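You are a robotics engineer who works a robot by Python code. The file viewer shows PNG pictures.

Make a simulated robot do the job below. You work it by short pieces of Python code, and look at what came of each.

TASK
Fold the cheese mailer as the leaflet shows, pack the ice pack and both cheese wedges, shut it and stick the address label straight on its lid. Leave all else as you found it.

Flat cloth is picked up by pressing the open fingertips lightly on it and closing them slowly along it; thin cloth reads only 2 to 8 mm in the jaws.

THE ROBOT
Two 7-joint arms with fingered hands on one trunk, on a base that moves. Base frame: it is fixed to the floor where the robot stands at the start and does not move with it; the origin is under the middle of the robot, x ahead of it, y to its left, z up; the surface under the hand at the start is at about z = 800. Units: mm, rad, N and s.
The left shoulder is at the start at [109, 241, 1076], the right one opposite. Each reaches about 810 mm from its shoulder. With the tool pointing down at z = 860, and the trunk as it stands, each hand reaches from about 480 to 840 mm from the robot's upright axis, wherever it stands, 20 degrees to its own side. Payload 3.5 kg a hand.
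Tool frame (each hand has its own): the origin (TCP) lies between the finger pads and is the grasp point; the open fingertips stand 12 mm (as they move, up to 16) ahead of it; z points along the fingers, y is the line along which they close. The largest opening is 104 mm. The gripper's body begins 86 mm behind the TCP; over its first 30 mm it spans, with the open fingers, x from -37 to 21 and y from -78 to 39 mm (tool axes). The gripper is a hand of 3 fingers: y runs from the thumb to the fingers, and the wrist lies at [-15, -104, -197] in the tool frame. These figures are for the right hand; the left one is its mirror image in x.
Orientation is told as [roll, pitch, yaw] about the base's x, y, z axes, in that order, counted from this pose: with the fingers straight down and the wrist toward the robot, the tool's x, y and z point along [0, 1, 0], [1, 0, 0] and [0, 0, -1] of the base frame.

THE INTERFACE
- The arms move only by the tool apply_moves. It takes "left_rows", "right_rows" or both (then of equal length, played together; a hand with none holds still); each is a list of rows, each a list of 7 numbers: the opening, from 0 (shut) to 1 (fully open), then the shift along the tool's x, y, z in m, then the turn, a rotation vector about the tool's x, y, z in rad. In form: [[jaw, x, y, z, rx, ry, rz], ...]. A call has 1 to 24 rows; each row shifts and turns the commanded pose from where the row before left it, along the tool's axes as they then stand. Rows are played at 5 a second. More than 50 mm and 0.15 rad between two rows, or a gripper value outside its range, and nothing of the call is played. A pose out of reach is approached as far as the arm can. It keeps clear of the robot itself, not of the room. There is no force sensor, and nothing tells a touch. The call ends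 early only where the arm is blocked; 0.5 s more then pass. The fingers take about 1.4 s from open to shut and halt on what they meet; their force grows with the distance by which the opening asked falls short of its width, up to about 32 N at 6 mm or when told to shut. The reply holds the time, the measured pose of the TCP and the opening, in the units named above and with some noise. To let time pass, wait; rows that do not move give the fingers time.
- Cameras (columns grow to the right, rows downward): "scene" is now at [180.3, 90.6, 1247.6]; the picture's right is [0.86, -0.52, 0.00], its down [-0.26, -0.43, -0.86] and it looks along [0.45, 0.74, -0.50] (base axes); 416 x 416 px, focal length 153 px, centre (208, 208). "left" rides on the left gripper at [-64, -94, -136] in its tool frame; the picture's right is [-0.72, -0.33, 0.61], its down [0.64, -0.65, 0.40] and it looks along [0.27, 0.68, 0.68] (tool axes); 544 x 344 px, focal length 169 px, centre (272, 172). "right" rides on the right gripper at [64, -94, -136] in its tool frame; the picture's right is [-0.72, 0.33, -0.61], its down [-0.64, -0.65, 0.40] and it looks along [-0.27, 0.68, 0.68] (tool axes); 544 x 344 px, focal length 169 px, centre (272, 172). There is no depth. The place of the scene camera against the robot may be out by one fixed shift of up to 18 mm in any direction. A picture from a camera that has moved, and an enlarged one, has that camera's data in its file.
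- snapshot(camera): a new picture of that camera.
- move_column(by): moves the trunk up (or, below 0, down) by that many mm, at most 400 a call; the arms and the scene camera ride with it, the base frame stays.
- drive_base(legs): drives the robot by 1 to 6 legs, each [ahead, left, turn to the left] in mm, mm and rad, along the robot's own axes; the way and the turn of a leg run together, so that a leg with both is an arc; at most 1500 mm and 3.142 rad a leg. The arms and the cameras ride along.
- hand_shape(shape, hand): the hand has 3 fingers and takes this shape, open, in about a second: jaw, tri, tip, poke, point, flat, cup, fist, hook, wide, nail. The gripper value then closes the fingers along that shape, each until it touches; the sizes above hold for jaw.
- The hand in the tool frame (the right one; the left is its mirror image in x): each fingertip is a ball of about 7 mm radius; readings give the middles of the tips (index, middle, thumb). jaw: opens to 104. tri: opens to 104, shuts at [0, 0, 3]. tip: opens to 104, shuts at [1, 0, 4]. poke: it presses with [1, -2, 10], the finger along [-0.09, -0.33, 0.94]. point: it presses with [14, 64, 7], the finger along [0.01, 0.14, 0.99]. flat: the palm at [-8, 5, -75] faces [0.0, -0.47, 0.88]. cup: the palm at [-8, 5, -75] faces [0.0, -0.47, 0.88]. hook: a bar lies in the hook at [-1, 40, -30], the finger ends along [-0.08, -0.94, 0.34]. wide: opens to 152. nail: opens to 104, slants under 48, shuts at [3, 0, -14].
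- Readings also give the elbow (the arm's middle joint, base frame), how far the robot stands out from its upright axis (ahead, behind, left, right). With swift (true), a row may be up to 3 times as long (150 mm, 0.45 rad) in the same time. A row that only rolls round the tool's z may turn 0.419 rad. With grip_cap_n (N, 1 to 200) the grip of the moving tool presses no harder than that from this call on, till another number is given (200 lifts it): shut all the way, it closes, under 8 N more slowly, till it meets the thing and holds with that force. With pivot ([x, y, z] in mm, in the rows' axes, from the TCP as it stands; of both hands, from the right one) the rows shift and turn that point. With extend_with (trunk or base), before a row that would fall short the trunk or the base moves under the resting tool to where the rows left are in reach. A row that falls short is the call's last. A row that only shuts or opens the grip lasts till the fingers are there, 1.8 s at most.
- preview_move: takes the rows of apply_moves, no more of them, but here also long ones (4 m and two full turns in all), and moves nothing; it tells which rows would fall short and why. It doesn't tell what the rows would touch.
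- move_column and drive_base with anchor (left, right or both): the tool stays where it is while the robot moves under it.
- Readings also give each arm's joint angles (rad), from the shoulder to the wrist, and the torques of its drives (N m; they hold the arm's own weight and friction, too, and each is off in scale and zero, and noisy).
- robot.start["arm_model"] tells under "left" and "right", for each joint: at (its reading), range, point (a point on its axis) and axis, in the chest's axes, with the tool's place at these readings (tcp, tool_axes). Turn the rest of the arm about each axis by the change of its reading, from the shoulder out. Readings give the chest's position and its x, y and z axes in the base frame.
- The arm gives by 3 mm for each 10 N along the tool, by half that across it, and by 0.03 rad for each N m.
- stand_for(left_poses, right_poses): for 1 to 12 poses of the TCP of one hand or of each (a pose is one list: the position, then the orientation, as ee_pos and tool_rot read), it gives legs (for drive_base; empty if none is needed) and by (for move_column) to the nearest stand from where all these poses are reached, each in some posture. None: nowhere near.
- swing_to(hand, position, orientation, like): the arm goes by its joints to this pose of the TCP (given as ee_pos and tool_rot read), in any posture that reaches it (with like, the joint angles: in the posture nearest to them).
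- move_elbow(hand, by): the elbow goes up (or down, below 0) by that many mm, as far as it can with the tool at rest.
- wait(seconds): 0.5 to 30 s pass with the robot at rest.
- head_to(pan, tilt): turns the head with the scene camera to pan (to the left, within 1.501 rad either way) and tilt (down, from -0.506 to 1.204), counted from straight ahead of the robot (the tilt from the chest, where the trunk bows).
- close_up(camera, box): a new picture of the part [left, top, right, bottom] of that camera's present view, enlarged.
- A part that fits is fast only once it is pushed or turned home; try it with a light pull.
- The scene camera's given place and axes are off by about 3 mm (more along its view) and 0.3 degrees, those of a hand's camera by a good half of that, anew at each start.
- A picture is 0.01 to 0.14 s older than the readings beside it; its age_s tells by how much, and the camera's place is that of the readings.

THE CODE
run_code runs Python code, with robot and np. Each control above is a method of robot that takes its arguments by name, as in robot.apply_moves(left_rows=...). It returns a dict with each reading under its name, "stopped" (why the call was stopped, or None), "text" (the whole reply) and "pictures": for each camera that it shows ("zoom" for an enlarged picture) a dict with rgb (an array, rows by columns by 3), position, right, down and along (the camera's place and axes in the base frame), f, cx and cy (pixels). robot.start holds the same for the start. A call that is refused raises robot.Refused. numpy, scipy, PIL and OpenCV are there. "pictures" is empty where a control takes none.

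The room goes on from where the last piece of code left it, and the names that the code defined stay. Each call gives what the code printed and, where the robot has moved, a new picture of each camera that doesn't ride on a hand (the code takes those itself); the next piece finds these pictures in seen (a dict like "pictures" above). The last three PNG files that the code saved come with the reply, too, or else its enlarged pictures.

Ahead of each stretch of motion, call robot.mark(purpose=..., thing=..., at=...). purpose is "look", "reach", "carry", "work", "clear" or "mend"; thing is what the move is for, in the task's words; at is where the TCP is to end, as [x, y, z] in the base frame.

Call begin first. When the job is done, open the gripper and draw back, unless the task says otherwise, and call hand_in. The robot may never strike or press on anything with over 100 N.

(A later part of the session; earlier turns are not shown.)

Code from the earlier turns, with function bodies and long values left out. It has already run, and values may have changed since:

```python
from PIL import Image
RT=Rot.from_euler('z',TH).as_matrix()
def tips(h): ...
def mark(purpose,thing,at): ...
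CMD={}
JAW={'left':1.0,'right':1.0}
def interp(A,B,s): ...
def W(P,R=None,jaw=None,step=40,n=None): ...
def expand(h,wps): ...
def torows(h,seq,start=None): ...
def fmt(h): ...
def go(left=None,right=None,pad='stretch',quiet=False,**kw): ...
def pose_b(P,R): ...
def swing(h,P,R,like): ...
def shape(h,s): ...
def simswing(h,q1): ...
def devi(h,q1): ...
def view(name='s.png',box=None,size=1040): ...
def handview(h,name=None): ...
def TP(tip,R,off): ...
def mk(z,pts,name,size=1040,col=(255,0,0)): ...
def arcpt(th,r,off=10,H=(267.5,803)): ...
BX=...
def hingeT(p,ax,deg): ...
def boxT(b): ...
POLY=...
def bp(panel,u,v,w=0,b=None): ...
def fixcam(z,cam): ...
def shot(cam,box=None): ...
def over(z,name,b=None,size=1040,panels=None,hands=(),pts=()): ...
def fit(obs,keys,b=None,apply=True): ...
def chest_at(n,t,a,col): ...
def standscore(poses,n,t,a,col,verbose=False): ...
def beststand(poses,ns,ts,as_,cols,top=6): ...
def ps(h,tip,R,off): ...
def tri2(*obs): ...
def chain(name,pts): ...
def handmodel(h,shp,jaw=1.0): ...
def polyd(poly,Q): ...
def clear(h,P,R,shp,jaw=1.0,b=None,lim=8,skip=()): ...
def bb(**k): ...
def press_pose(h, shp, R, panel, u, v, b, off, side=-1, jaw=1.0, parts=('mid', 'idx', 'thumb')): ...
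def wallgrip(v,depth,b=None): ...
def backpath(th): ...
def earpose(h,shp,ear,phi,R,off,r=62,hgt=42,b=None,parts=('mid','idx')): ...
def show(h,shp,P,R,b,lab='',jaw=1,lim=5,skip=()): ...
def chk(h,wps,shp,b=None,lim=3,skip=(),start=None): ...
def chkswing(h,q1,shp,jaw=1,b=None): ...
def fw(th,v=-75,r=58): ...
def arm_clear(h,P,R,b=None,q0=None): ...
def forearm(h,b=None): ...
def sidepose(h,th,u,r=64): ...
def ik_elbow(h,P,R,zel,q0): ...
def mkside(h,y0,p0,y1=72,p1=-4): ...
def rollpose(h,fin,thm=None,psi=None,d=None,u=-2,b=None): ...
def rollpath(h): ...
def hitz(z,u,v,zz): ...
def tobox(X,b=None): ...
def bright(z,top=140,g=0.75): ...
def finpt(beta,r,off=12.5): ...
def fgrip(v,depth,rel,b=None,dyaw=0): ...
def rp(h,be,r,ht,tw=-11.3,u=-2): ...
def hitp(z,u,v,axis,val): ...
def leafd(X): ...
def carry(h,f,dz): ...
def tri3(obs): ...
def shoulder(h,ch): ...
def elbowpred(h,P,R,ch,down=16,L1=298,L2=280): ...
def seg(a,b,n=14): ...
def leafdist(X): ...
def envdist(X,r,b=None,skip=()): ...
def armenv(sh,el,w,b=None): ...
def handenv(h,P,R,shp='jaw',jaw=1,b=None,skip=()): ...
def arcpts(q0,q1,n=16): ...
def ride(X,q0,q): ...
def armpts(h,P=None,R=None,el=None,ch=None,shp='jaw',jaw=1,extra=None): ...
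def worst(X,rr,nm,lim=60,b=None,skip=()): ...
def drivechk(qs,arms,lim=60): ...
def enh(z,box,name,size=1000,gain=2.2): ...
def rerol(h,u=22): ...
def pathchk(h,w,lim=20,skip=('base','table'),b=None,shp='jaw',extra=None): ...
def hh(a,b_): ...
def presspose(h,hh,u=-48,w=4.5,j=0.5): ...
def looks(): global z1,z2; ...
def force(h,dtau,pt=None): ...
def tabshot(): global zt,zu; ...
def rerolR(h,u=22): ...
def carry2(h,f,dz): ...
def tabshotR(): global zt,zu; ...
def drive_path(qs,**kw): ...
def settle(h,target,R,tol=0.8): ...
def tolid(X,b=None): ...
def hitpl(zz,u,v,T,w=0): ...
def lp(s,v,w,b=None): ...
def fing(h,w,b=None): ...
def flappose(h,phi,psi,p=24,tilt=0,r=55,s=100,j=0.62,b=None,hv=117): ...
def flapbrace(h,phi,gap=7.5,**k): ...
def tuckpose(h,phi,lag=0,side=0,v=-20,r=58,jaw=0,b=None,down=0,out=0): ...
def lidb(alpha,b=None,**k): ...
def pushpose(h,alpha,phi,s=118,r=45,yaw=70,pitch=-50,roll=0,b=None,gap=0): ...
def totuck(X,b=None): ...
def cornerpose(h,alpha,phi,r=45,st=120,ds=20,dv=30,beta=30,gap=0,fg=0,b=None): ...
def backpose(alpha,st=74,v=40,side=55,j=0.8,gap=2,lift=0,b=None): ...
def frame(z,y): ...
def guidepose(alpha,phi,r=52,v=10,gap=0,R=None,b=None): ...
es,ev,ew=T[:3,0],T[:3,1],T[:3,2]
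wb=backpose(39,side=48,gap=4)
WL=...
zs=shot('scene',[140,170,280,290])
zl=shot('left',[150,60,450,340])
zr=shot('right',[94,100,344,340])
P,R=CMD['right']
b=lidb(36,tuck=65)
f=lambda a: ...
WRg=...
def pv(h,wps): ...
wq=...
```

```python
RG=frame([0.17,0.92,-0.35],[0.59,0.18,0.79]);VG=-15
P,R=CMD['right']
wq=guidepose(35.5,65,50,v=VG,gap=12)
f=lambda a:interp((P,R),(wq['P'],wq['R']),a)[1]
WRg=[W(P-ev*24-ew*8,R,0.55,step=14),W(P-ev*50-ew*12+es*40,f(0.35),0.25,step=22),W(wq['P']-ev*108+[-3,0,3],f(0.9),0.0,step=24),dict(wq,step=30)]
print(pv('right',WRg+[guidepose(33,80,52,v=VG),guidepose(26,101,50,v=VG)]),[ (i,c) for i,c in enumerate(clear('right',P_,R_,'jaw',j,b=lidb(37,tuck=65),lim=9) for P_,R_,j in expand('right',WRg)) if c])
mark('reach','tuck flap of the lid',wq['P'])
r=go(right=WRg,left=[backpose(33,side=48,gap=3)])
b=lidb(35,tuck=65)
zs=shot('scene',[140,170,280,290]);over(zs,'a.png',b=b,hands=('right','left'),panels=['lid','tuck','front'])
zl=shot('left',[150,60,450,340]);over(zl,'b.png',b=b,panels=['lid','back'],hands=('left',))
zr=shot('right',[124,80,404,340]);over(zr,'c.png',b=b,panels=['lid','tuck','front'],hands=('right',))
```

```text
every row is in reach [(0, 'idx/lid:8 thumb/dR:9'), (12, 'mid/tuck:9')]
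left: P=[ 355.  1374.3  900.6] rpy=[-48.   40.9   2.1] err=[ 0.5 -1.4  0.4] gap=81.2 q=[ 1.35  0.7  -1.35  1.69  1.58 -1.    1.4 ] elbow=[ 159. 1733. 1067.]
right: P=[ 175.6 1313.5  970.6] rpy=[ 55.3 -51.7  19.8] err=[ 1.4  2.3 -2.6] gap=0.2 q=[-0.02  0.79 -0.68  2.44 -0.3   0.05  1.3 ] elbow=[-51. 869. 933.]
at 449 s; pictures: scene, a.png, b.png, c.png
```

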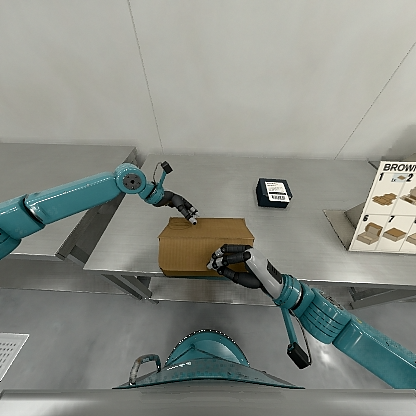

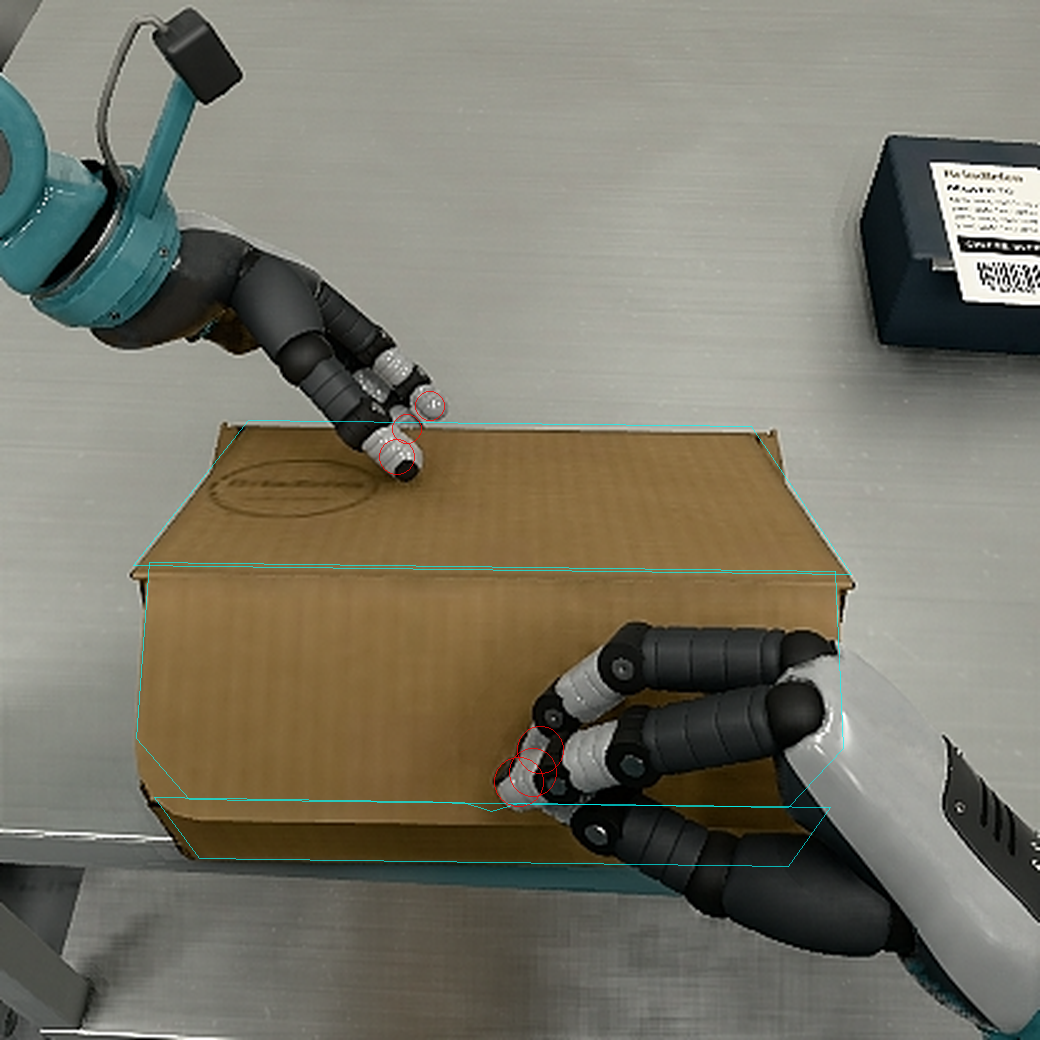

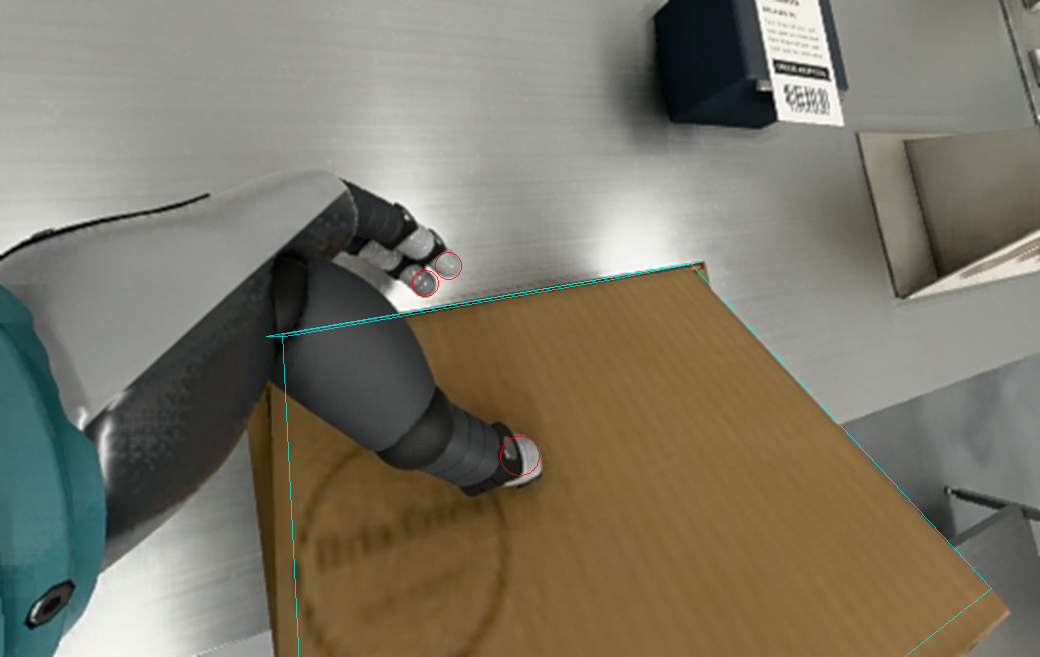

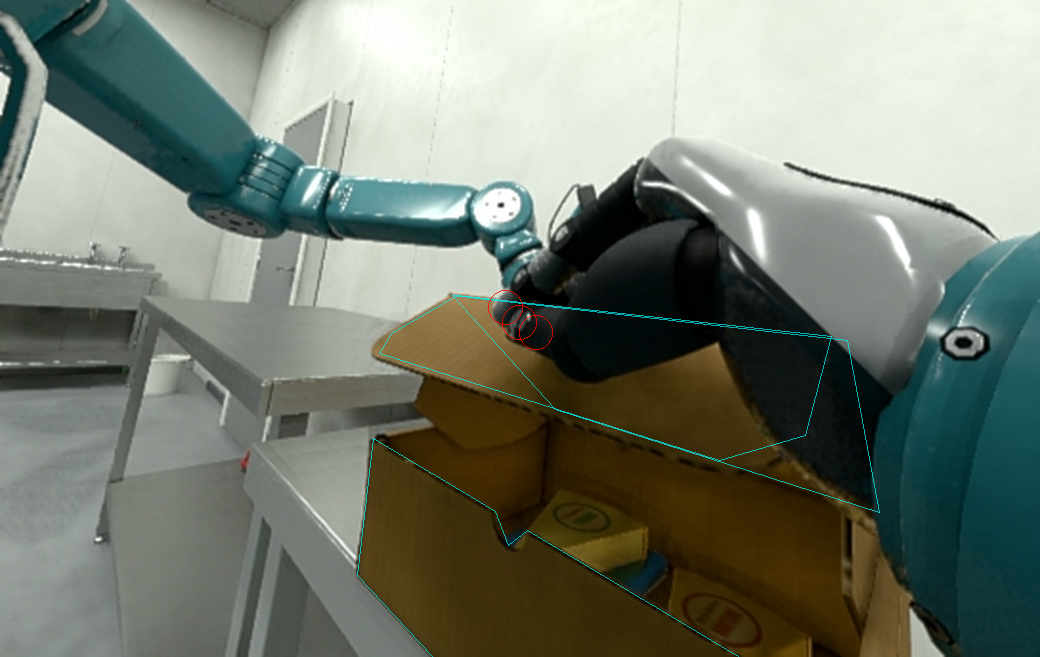

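```python
SQ=[(34.5,68),(33.5,78),(32.5,87),(31.5,95),(30.5,101)]
WRg=[dict(guidepose(al,ph,50,v=VG),step=16) for al,ph in SQ]
mark('work','tuck flap of the lid',WRg[-1]['P'])
r=go(right=WRg,left=[backpose(29,side=48,gap=1)])
b=lidb(30.5,tuck=100)
zs=shot('scene',[140,170,280,290]);over(zs,'a.png',b=b,hands=('right','left'),panels=['lid','tuck','front'])
zr=shot('right',[200,140,380,300]);over(zr,'c.png',b=b,panels=['lid','tuck','front'],hands=('right',));over(zr,'b.png',panels=[])
```

```text
left: P=[ 352.8 1373.9  896.8] rpy=[-47.9  39.8   2.3] err=[ 1.1 -1.7 -0. ] gap=84.1 q=[ 1.33  0.71 -1.36  1.72  1.55 -0.97  1.42] elbow=[ 157. 1736. 1068.]
right: P=[ 194.6 1312.9  922.1] rpy=[ 55.4 -51.7  19.8] err=[ 0.4  1.  -1.3] gap=0.2 q=[-0.02  0.72 -0.67  2.24 -0.3   0.22  1.27] elbow=[-57. 886. 920.]
at 450 s; pictures: scene, a.png, c.png, b.png
```

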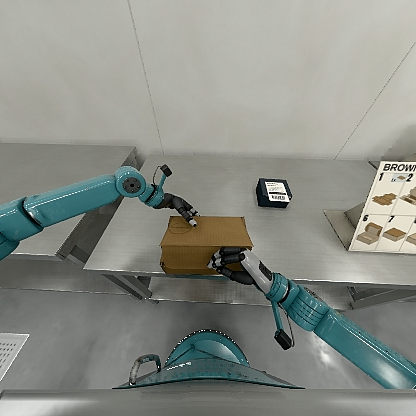

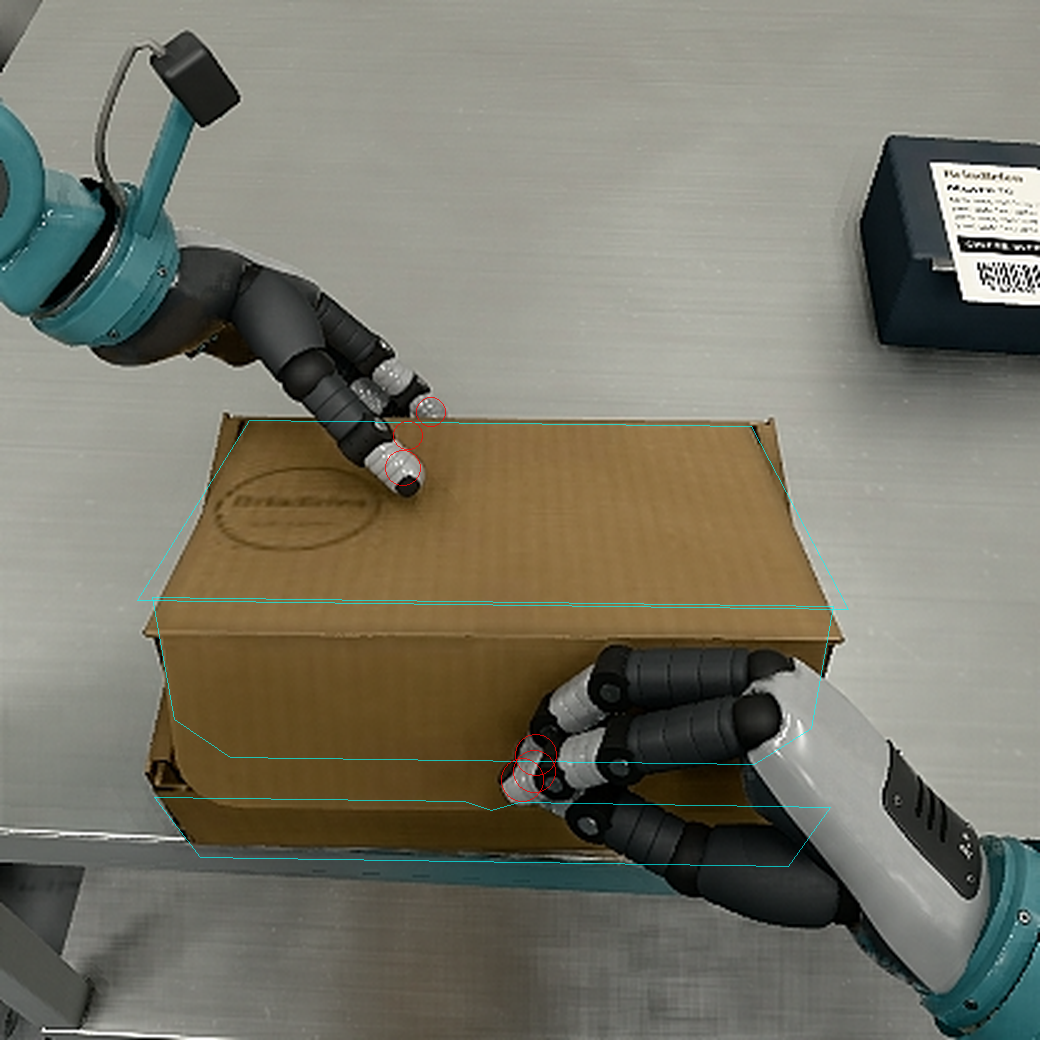

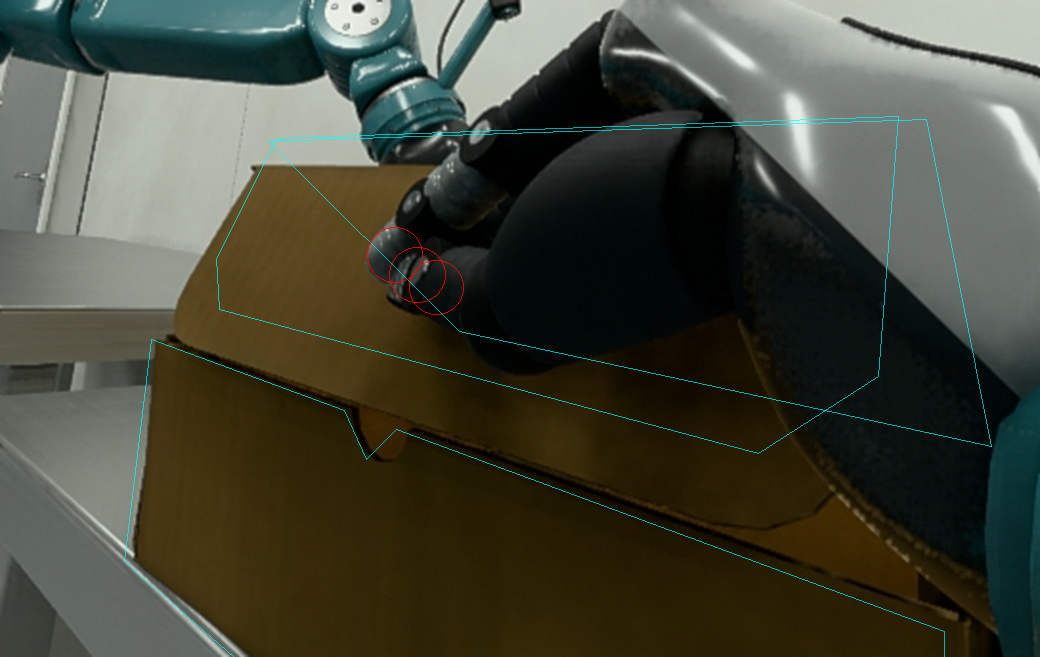

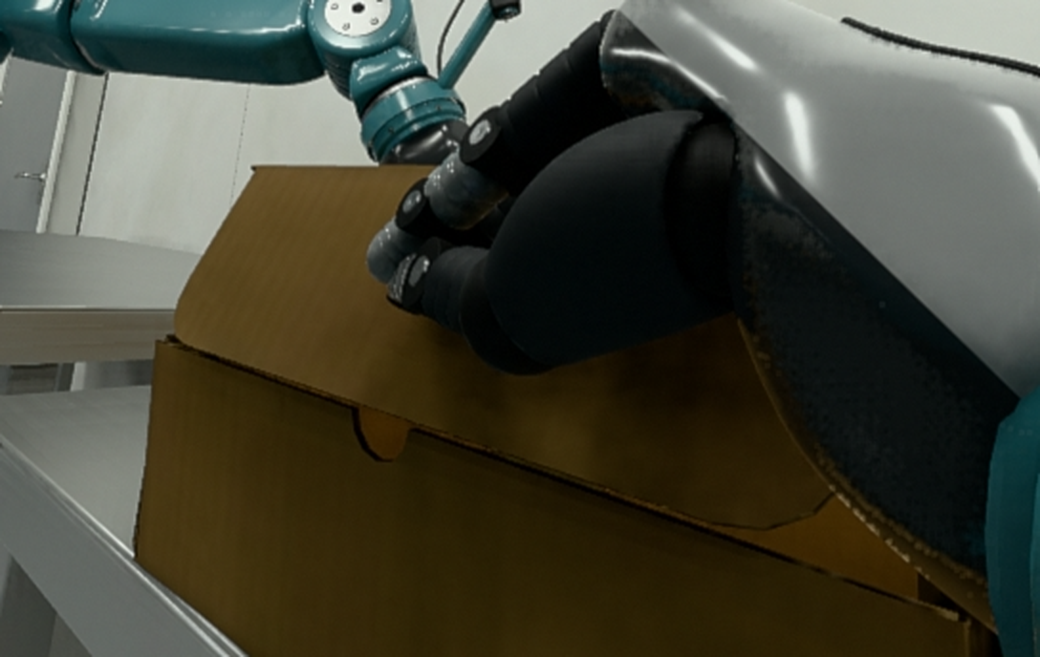

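```python
obs=[(zs,'front',(-163,123),(150,789)),(zs,'base',(-84,125),(193,845)),
(zs,'lid',(326,117),(144,633)),(zs,'lid',(326,-117),(843,640)),(zs,'lid',(163,117),(245,419)),(zs,'lid',(163,-117),(754,423)),
(zs,'tuck',(402,90),(228,804)),
(zr,'lid',(326,117),(252,168)),(zr,'front',(-163,123),(160,340)),(zr,'tuck',(402,-90),(745,527)),(zr,'front',(-163,-123),(962,619)),(zr,'base',(-84,125),(136,556))]
fit(obs,['n','t','yaw','lid','back','front','tuck'],b=b,apply=True)
print('alpha',180-BX['back']-BX['lid'],lp(0,0,0),bp('front',-163,0,0),bp('tuck',402,0,0),bp('tuck',402,0,-3))
print([tobox(x) for x in tips('left')],[totuck(x)-[325,0,0] for x in tips('right')])
z1=shot('right',[225,180,285,230]);over(z1,'a.png',panels=[]);enh(z1,'a.png') if 0 else None
z2=shot('right',[300,225,380,285]);over(z2,'b.png',panels=[])
z3=shot('scene',[155,250,205,285]);over(z3,'c.png',panels=[])
from PIL import ImageEnhance
for n_ in('a.png','b.png'):
    im=Image.open(n_);a=np.array(im).astype(float);a=255*(a/255)**0.55;Image.fromarray(a.clip(0,255).astype('uint8')).save(n_)
Image.open('c.png').save('c.png')
```

```text
{'n': 292.2, 't': 1331.9, 'yaw': 2.3, 'lid': 62.5, 'back': 91.4, 'front': 85.9, 'tuck': 91.7} resid mm [ 2.5 -0.1  2.   0.3 -0.9 -0.3 -0.1 -1.   1.   0.5 -2.2  0.1  5.4 -0.2
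  0.4 -1.5 -0.2 -0.1 -5.6  1.2 -1.9  0.4 -0.2 -0.1]
alpha 26.099999999999994 [ 374.204 1335.194  881.976] [ 202.624 1328.302  881.798] [ 196.573 1328.059  884.475] [ 193.843 1327.95   885.714]
[array([99.9, 32.9, 63.4]), array([93.4, 44.2, 53.2]), array([ 23.3,  37.3, 123.4])] [array([ 42.6, -10.6, -22.6]), array([ 44.5, -15.4,  -9. ]), array([ 44.6, -14.7, -16.5])]
at 450 s; pictures: a.png, b.png, c.png
```

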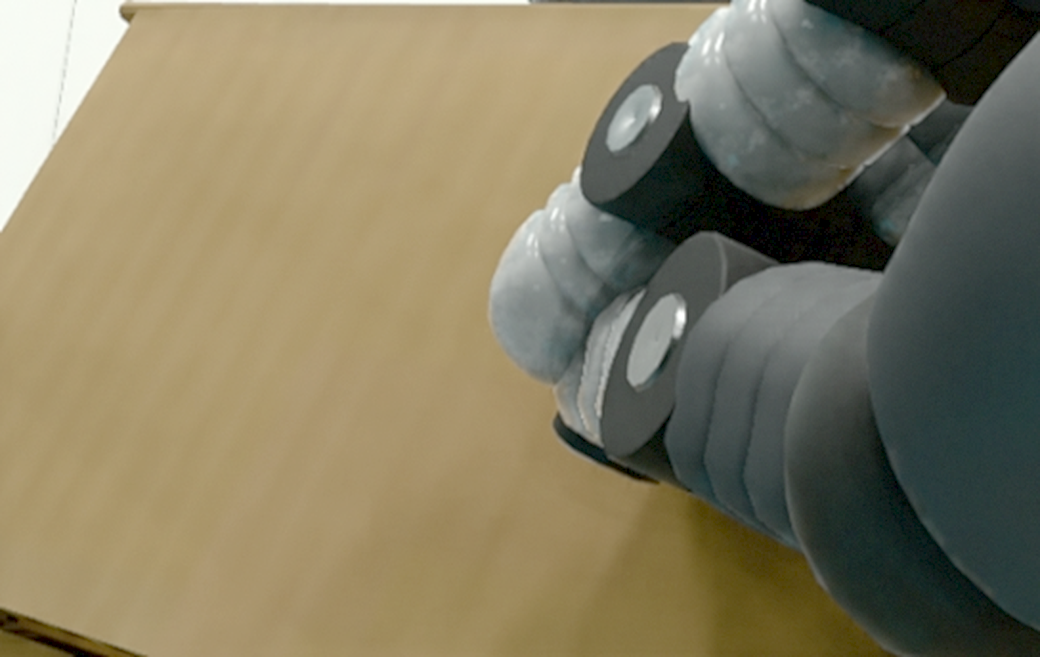

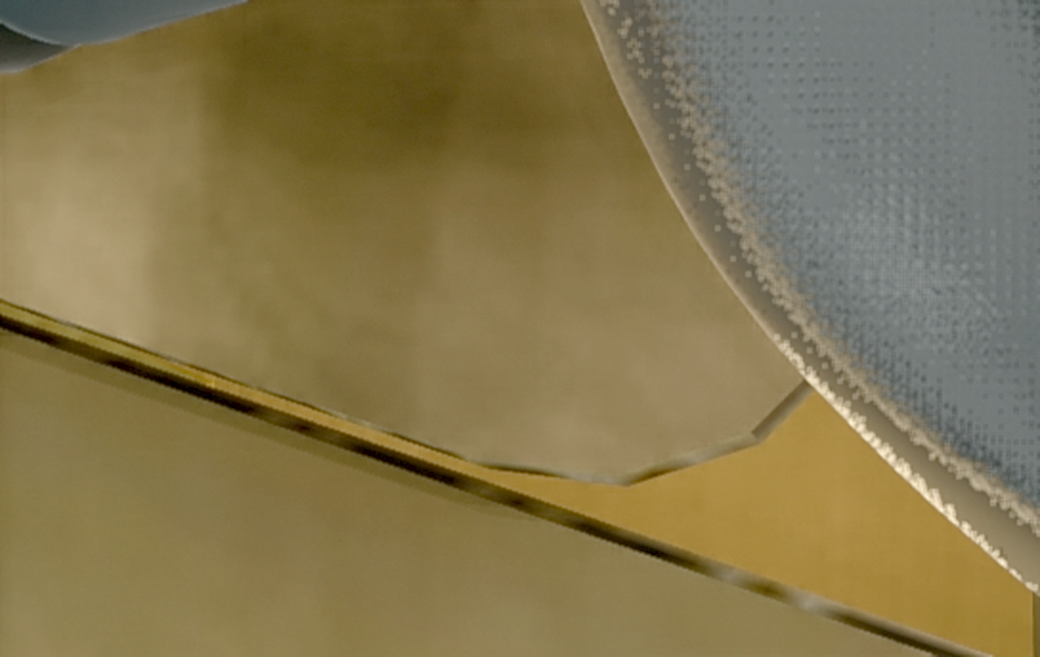

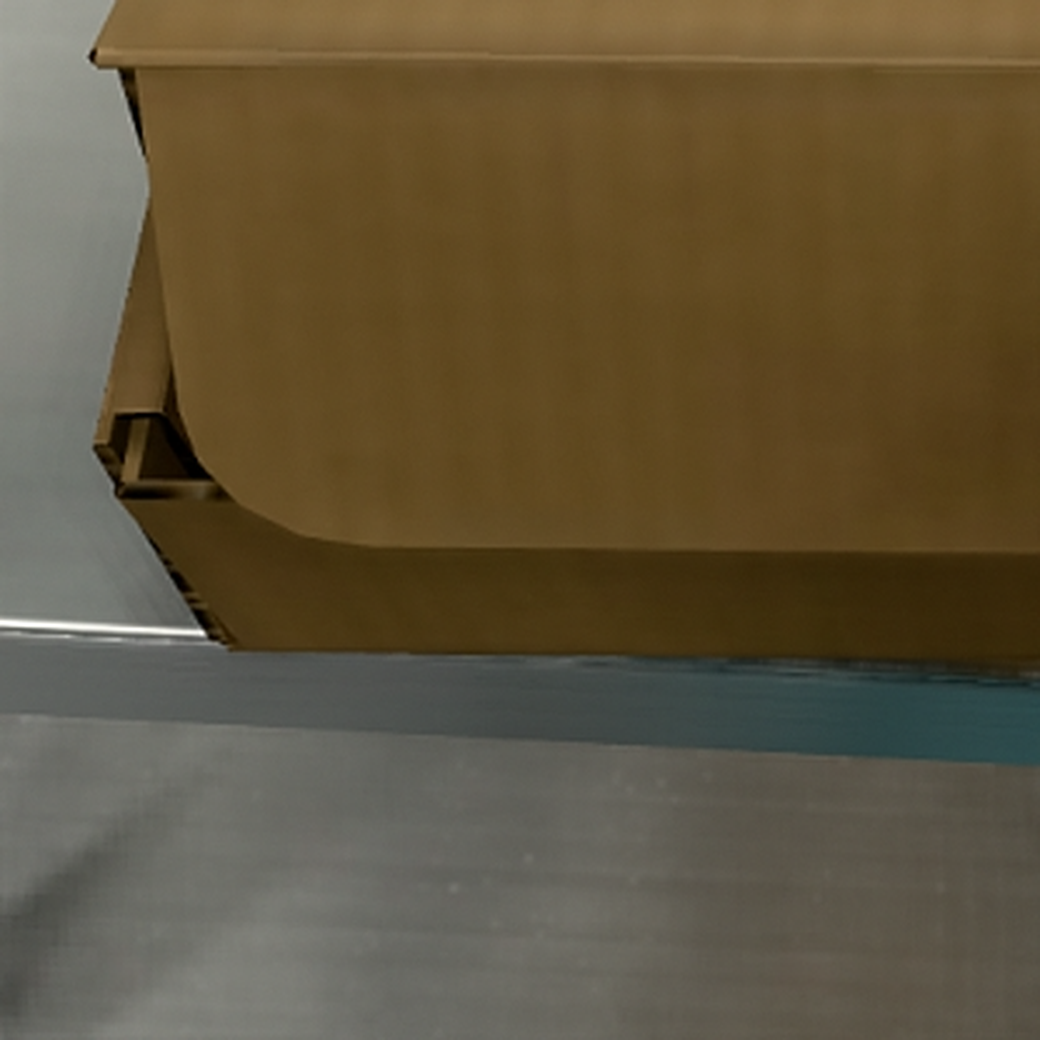

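```python
w0=guidepose(26.1,91.7,44.5,v=VG);off=CMD['right'][0]-w0['P'];print(off.round(1))
WRg=[guidepose(27.6,97,44.5,v=VG),guidepose(28.6,103,44.5,v=VG)]
for w in WRg: w['P']=w['P']+off;w['step']=6;print(w['P'].round(1))
r=go(right=WRg)
b=lidb(28,tuck=102)
zs=shot('scene',[140,170,280,290]);over(zs,'a.png',b=b,hands=('right','left'),panels=['lid','tuck','front'])
zr=shot('right',[200,140,380,300]);over(zr,'b.png',b=b,panels=['lid','tuck','front'],hands=('right',))
z3=shot('scene',[155,240,205,285]);over(z3,'c.png',panels=[])
```

```text
[6.2 0.3 3.6]
[ 198.6 1312.   925.5]
[ 203.2 1312.2  926. ]
right: P=[ 204.4 1314.3  925.2] rpy=[ 55.3 -51.9  19.9] err=[ 1.1  2.1 -0.8] gap=0.2 q=[ 0.02  0.72 -0.68  2.23 -0.29  0.21  1.28] elbow=[-47. 887. 920.]
at 451 s; pictures: scene, a.png, b.png, c.png
```

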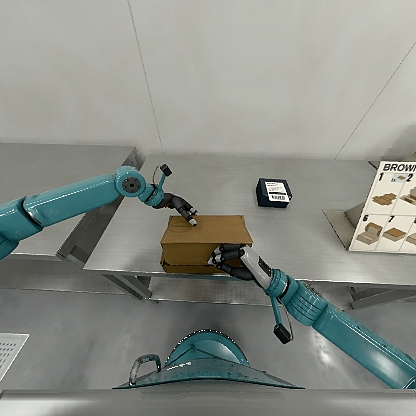

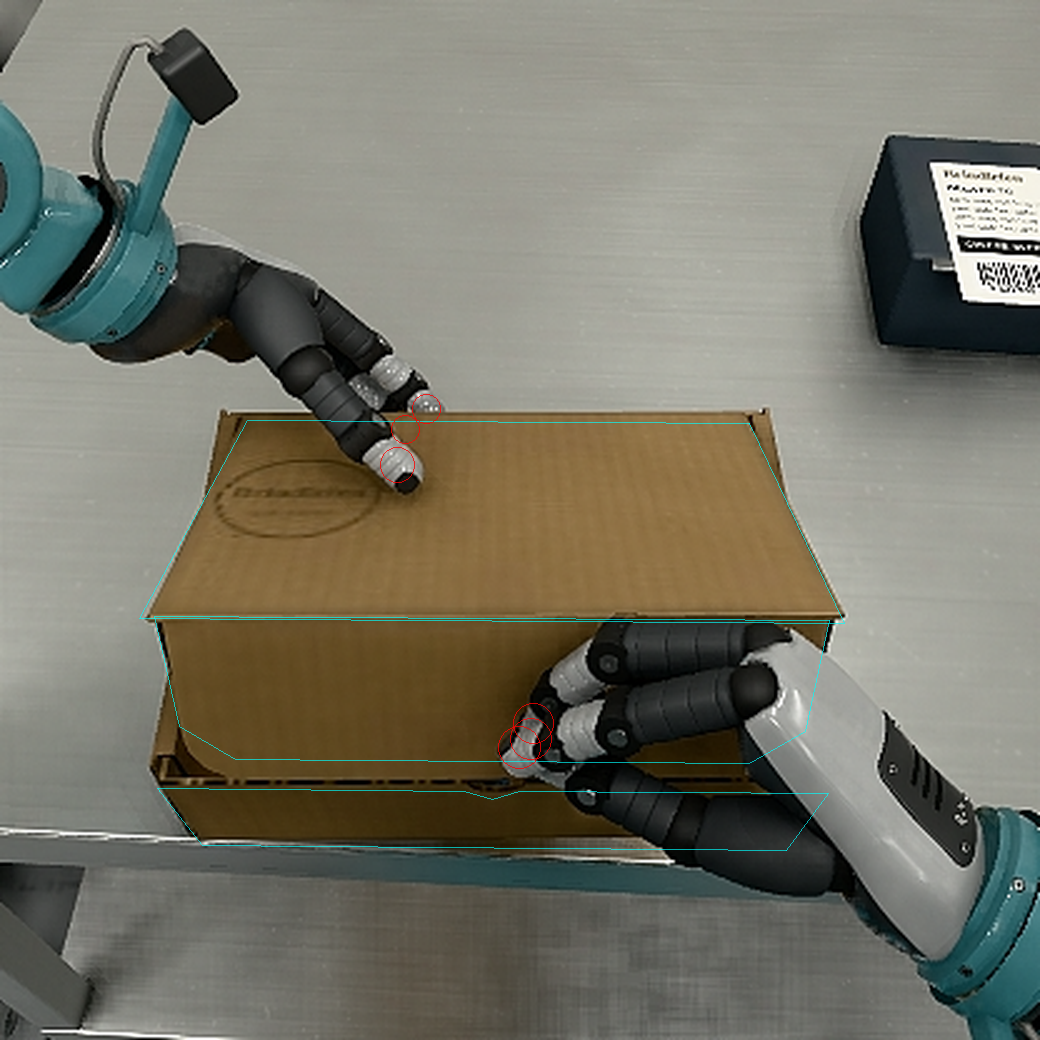

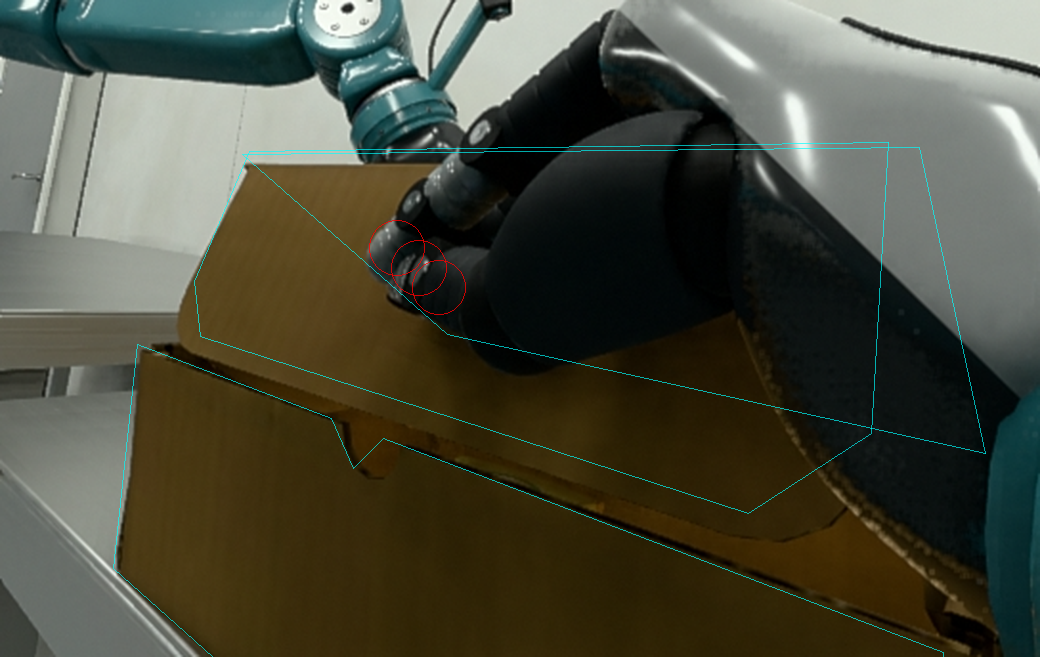

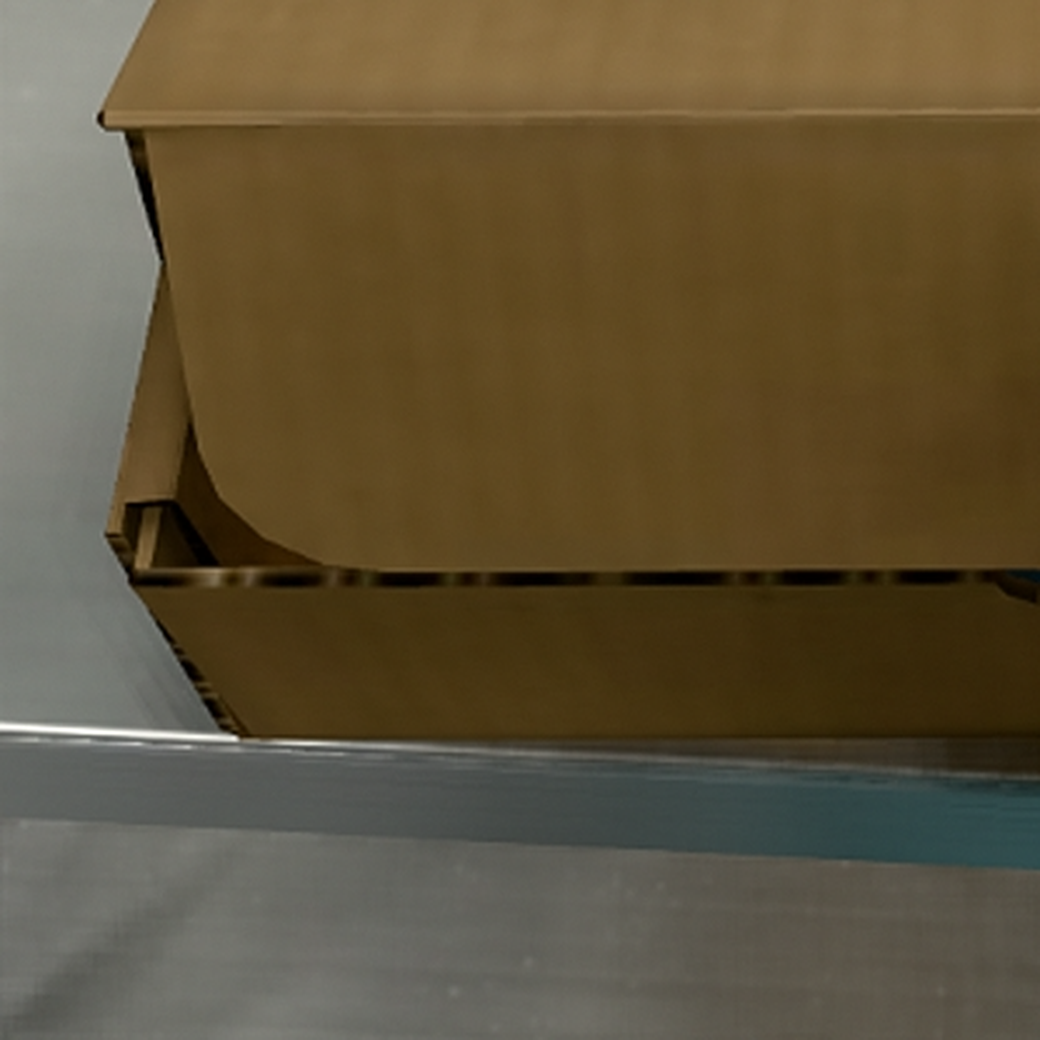

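```python
obs=[(zs,'front',(-163,123),(155,781)),(zs,'base',(-84,125),(195,840)),
(zs,'lid',(326,117),(146,619)),(zs,'lid',(326,-117),(845,617)),(zs,'lid',(163,117),(243,414)),(zs,'lid',(163,-117),(748,412)),
(zr,'lid',(326,117),(245,166)),(zr,'front',(-163,123),(143,349)),(zr,'base',(-84,125),(121,571))]
fit(obs,['n','t','yaw','lid','back'],b=b,apply=True)
z1=shot('right',[250,200,340,290]);over(z1,'a.png',panels=[]);im=Image.open('a.png');a=255*(np.array(im)/255.)**0.5;Image.fromarray(a.clip(0,255).astype('uint8')).save('a.png')
import inspect;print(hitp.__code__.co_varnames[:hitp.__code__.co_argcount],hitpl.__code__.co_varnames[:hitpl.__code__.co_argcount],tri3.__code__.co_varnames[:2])
def ray(z,u,v):
    k=z.get('k',1);d=np.array(z['along'])+np.array(z['right'])*(u/k-z['cx'])/z['f']+np.array(z['down'])*(v/k-z['cy'])/z['f'];return RT.T@np.array(z['position']),RT.T@d
def tri_uz(obs,b=None):
    T=boxT(b or BX)['base'];A=[];c=[]
    for z,u,v in obs:
        o,d=ray(z,u,v);o=(o-T[:3,3])@T[:3,:3];d=d@T[:3,:3];n_=np.array([-d[2],d[0]]);n_/=np.linalg.norm(n_);A.append(n_);c.append(n_@o[[0,2]])
    return np.linalg.lstsq(np.array(A),np.array(c),rcond=None)[0].round(1)
print(tobox(RT.T@np.array(zs['position'])),tobox(RT.T@np.array(zr['position'])))
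```

```text
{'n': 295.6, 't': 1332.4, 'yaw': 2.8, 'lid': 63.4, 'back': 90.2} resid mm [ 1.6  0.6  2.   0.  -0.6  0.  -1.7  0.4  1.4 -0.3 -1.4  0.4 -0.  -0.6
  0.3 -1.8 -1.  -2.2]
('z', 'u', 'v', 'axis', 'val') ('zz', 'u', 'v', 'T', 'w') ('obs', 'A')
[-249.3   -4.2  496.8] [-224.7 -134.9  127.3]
at 451 s; pictures: a.png
```

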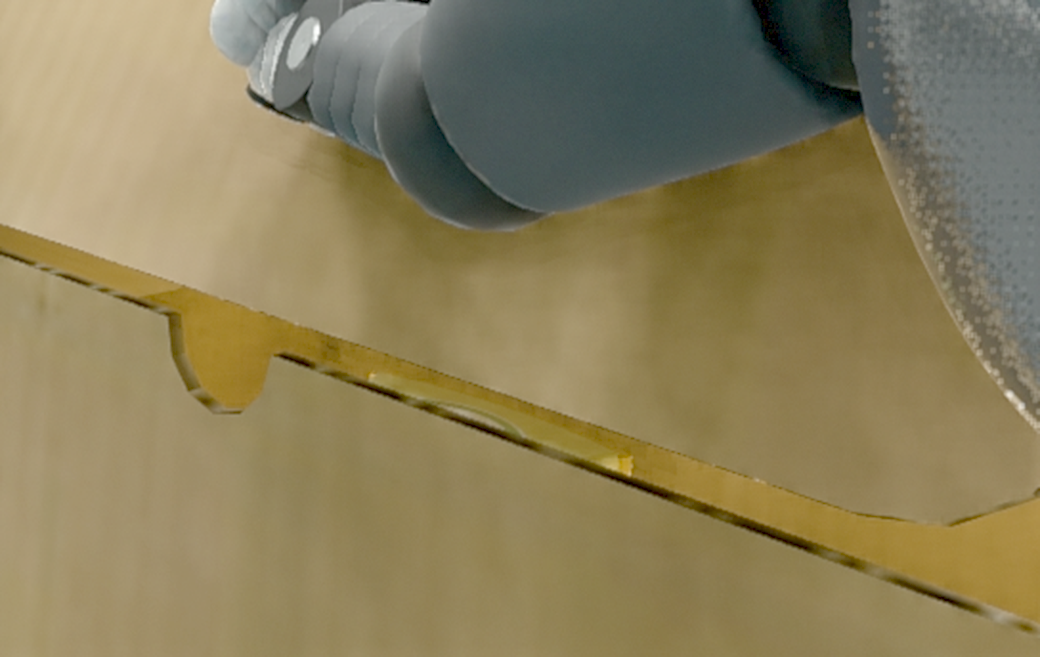

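```python
print('tip',tri_uz([(z1,700,458),(z3,700,569)]),'wall inner top',tri_uz([(z1,700,499),(z3,700,571)]),'wall outer top',tri_uz([(z1,700,510),(z3,700,586)]))
print('alpha',180-BX['back']-BX['lid'],[tobox(x) for x in tips('left')],[tobox(x) for x in tips('right')],tobox(lp(162,0,0)))
```

```text
tip [-90.1  83.1] wall inner top [-88.6  78.6] wall outer top [-90.4  78.2]
alpha 26.4 [array([97.8, 33.7, 64.7]), array([93.1, 44.3, 54.4]), array([ 21. ,  39. , 124.3])] [array([-95.8,  -9. , 125.2]), array([-83.6, -14.2, 116.3]), array([-91.1, -13.2, 120.9])] [-61.4   0.  151. ]
at 451 s; pictures: none, as the robot has not moved
```

```python
Tb=boxT(BX)['base'];eu,evv,ez=Tb[:3,0],Tb[:3,1],Tb[:3,2]
P,R=CMD['right']
r=go(right=[W(P+eu*6+ez*0.5,R,0,n=2)])
z3=shot('scene',[155,240,205,285]);over(z3,'c.png',panels=[])
z1=shot('right',[250,200,340,290]);over(z1,'a.png',panels=[]);im=Image.open('a.png');a=255*(np.array(im)/255.)**0.5;Image.fromarray(a.clip(0,255).astype('uint8')).save('a.png')
zs=shot('scene',[140,170,280,290]);over(zs,'b.png',hands=('right','left'),panels=['lid','front'])
```

```text
right: P=[ 208.9 1313.4  926.1] rpy=[ 55.3 -51.9  19.8] err=[-0.3  0.9 -0.4] gap=0.2 q=[ 0.04  0.72 -0.68  2.22 -0.29  0.2   1.29] elbow=[-45. 886. 919.]
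at 452 s; pictures: scene, c.png, a.png, b.png
```

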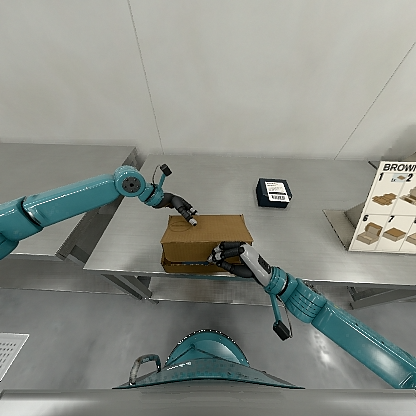

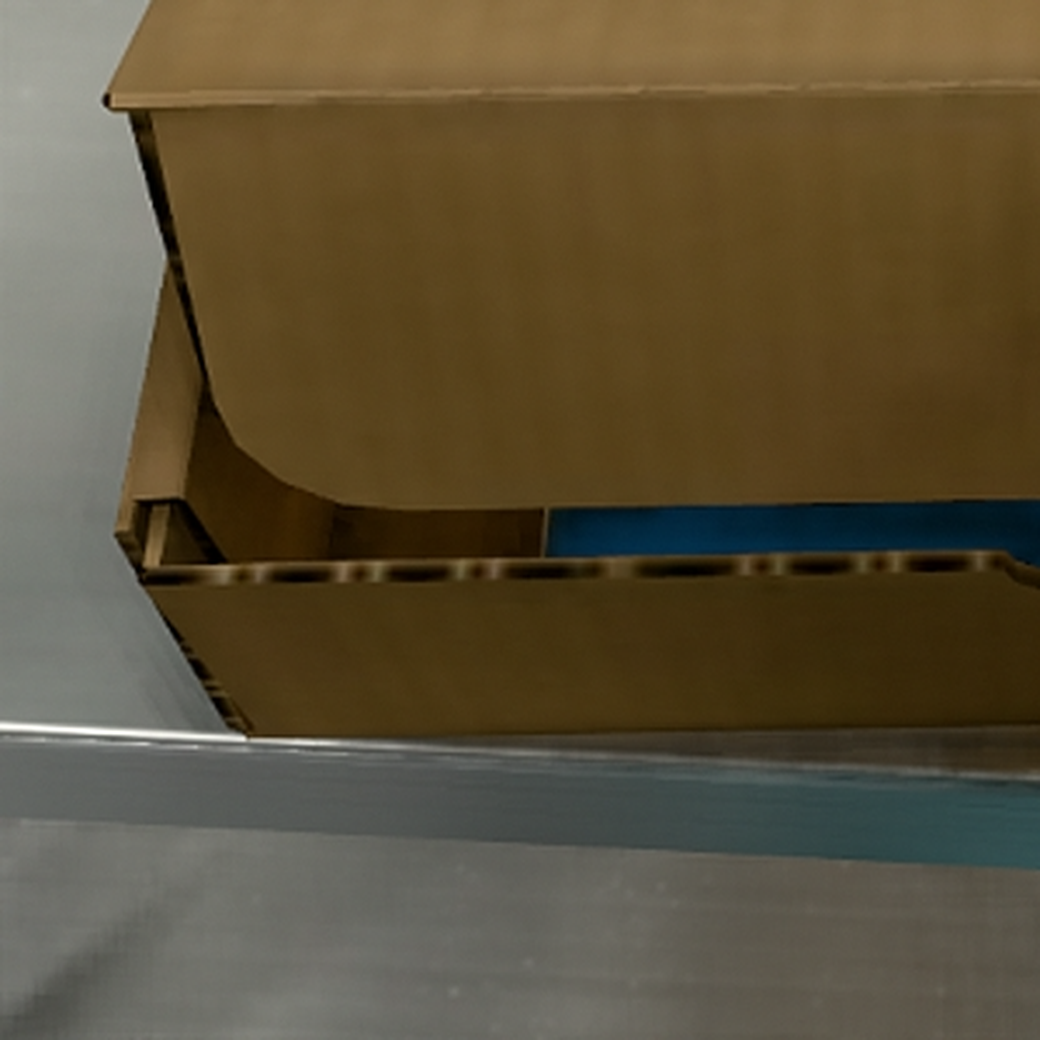

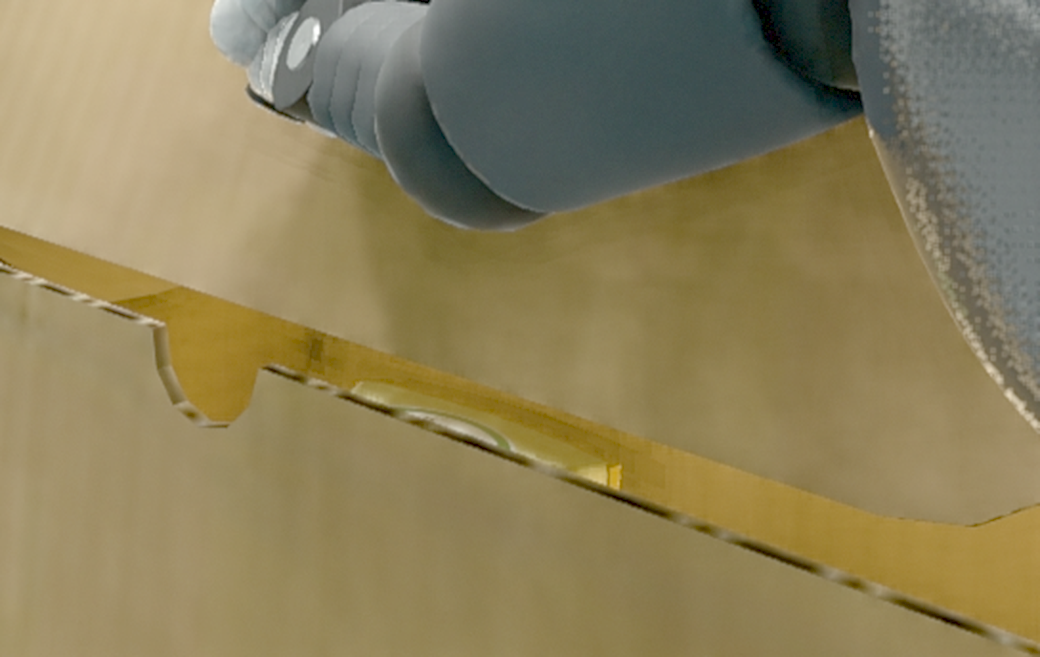

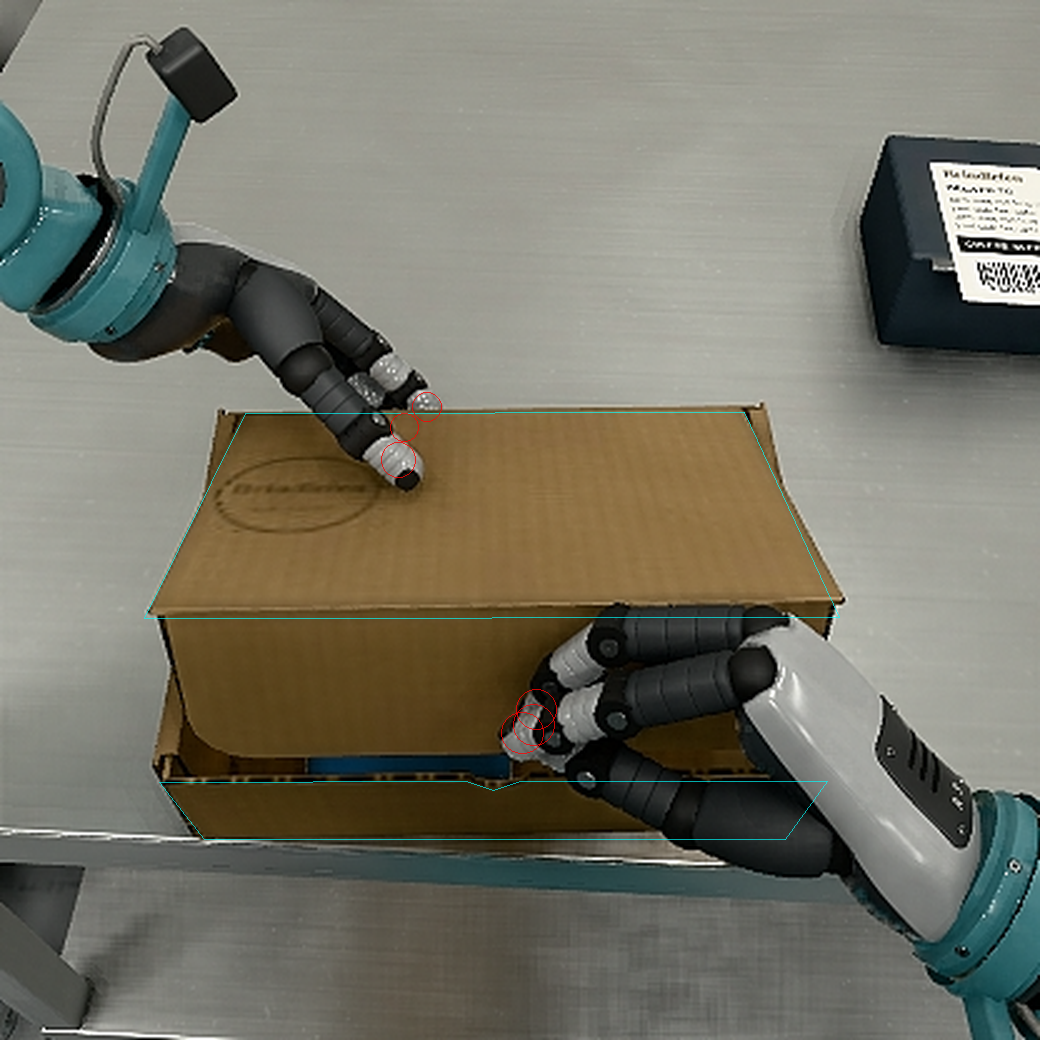

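```python
obs=[(zs,'front',(-163,123),(157,781)),(zs,'base',(-84,125),(197,840)),
(zs,'lid',(326,117),(147,613)),(zs,'lid',(326,-117),(843,601)),(zs,'lid',(163,117),(243,414)),(zs,'lid',(163,-117),(744,408))]
fit(obs,['n','t','yaw','lid'],apply=True);BX.update(tuck=104)
al=180-BX['back']-BX['lid'];print(al,[totuck(x)-[325,0,0] for x in tips('right')])
w0=guidepose(al,104,42,v=VG);off=CMD['right'][0]-w0['P'];print(off.round(1))
WRg=[guidepose(23,102,41,v=VG),guidepose(19.5,98,38,v=VG)]
for w in WRg: w['P']=w['P']+off;w['step']=5;print(w['P'].round(1),clear('right',w['P'],w['R'],'jaw',0,b=lidb(19.5,tuck=97),lim=10))
WLg=[backpose(22,side=48,gap=-1),backpose(17.5,side=48,gap=-1)]
for w in WLg: w['step']=4;print(w['P'].round(1),CMD['left'][0].round(1))
mark('work','lid of the mailer',WLg[-1]['P'])
r=go(right=WRg,left=WLg)
b=lidb(19.5,tuck=97)
z1=shot('right',[200,160,380,320]);over(z1,'a.png',panels=[]);im=Image.open('a.png');a=255*(np.array(im)/255.)**0.55;Image.fromarray(a.clip(0,255).astype('uint8')).save('a.png')
zs=shot('scene',[140,170,280,290]);over(zs,'b.png',b=b,hands=('right','left'),panels=['lid','front'])
```

```text
{'n': 296.7, 't': 1332.8, 'yaw': 3.3, 'lid': 62.2} resid mm [ 1.3  0.5  1.6  0.  -1.1 -0.9 -0.9  0.9  0.2 -0.3 -1.1  0.5]
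27.599999999999994 [array([ 36. ,  -9.7, -24.2]), array([ 41.9, -15. , -10.3]), array([ 39.2, -13.9, -18.7])]
[5.1 1.  4.9]
[ 205.2 1312.3  914.8] mid/lid:-3 thumb/tuck:9 mid/tuck:-6 idx/tuck:9
[ 202.  1312.1  908.6] palm/lid:9 mid/lid:-0 palm/tuck:8 mid/tuck:-4
[ 354.3 1378.4  891.6] [ 351.7 1375.6  896.8]
[ 352.7 1378.3  888.2] [ 351.7 1375.6  896.8]
left: P=[ 354.7 1377.3  891.6] rpy=[-48.6  34.    3.1] err=[ 2.  -1.1  3.4] gap=83.6 q=[ 1.31  0.75 -1.36  1.79  1.43 -0.88  1.46] elbow=[ 146. 1749. 1065.]
right: P=[ 202.2 1314.6  906.3] rpy=[ 55.2 -51.9  19.8] err=[ 0.1  2.5 -2.3] gap=0.2 q=[-0.01  0.69 -0.67  2.17 -0.3   0.26  1.25] elbow=[-53. 894. 914.]
at 454 s; pictures: scene, a.png, b.png
```

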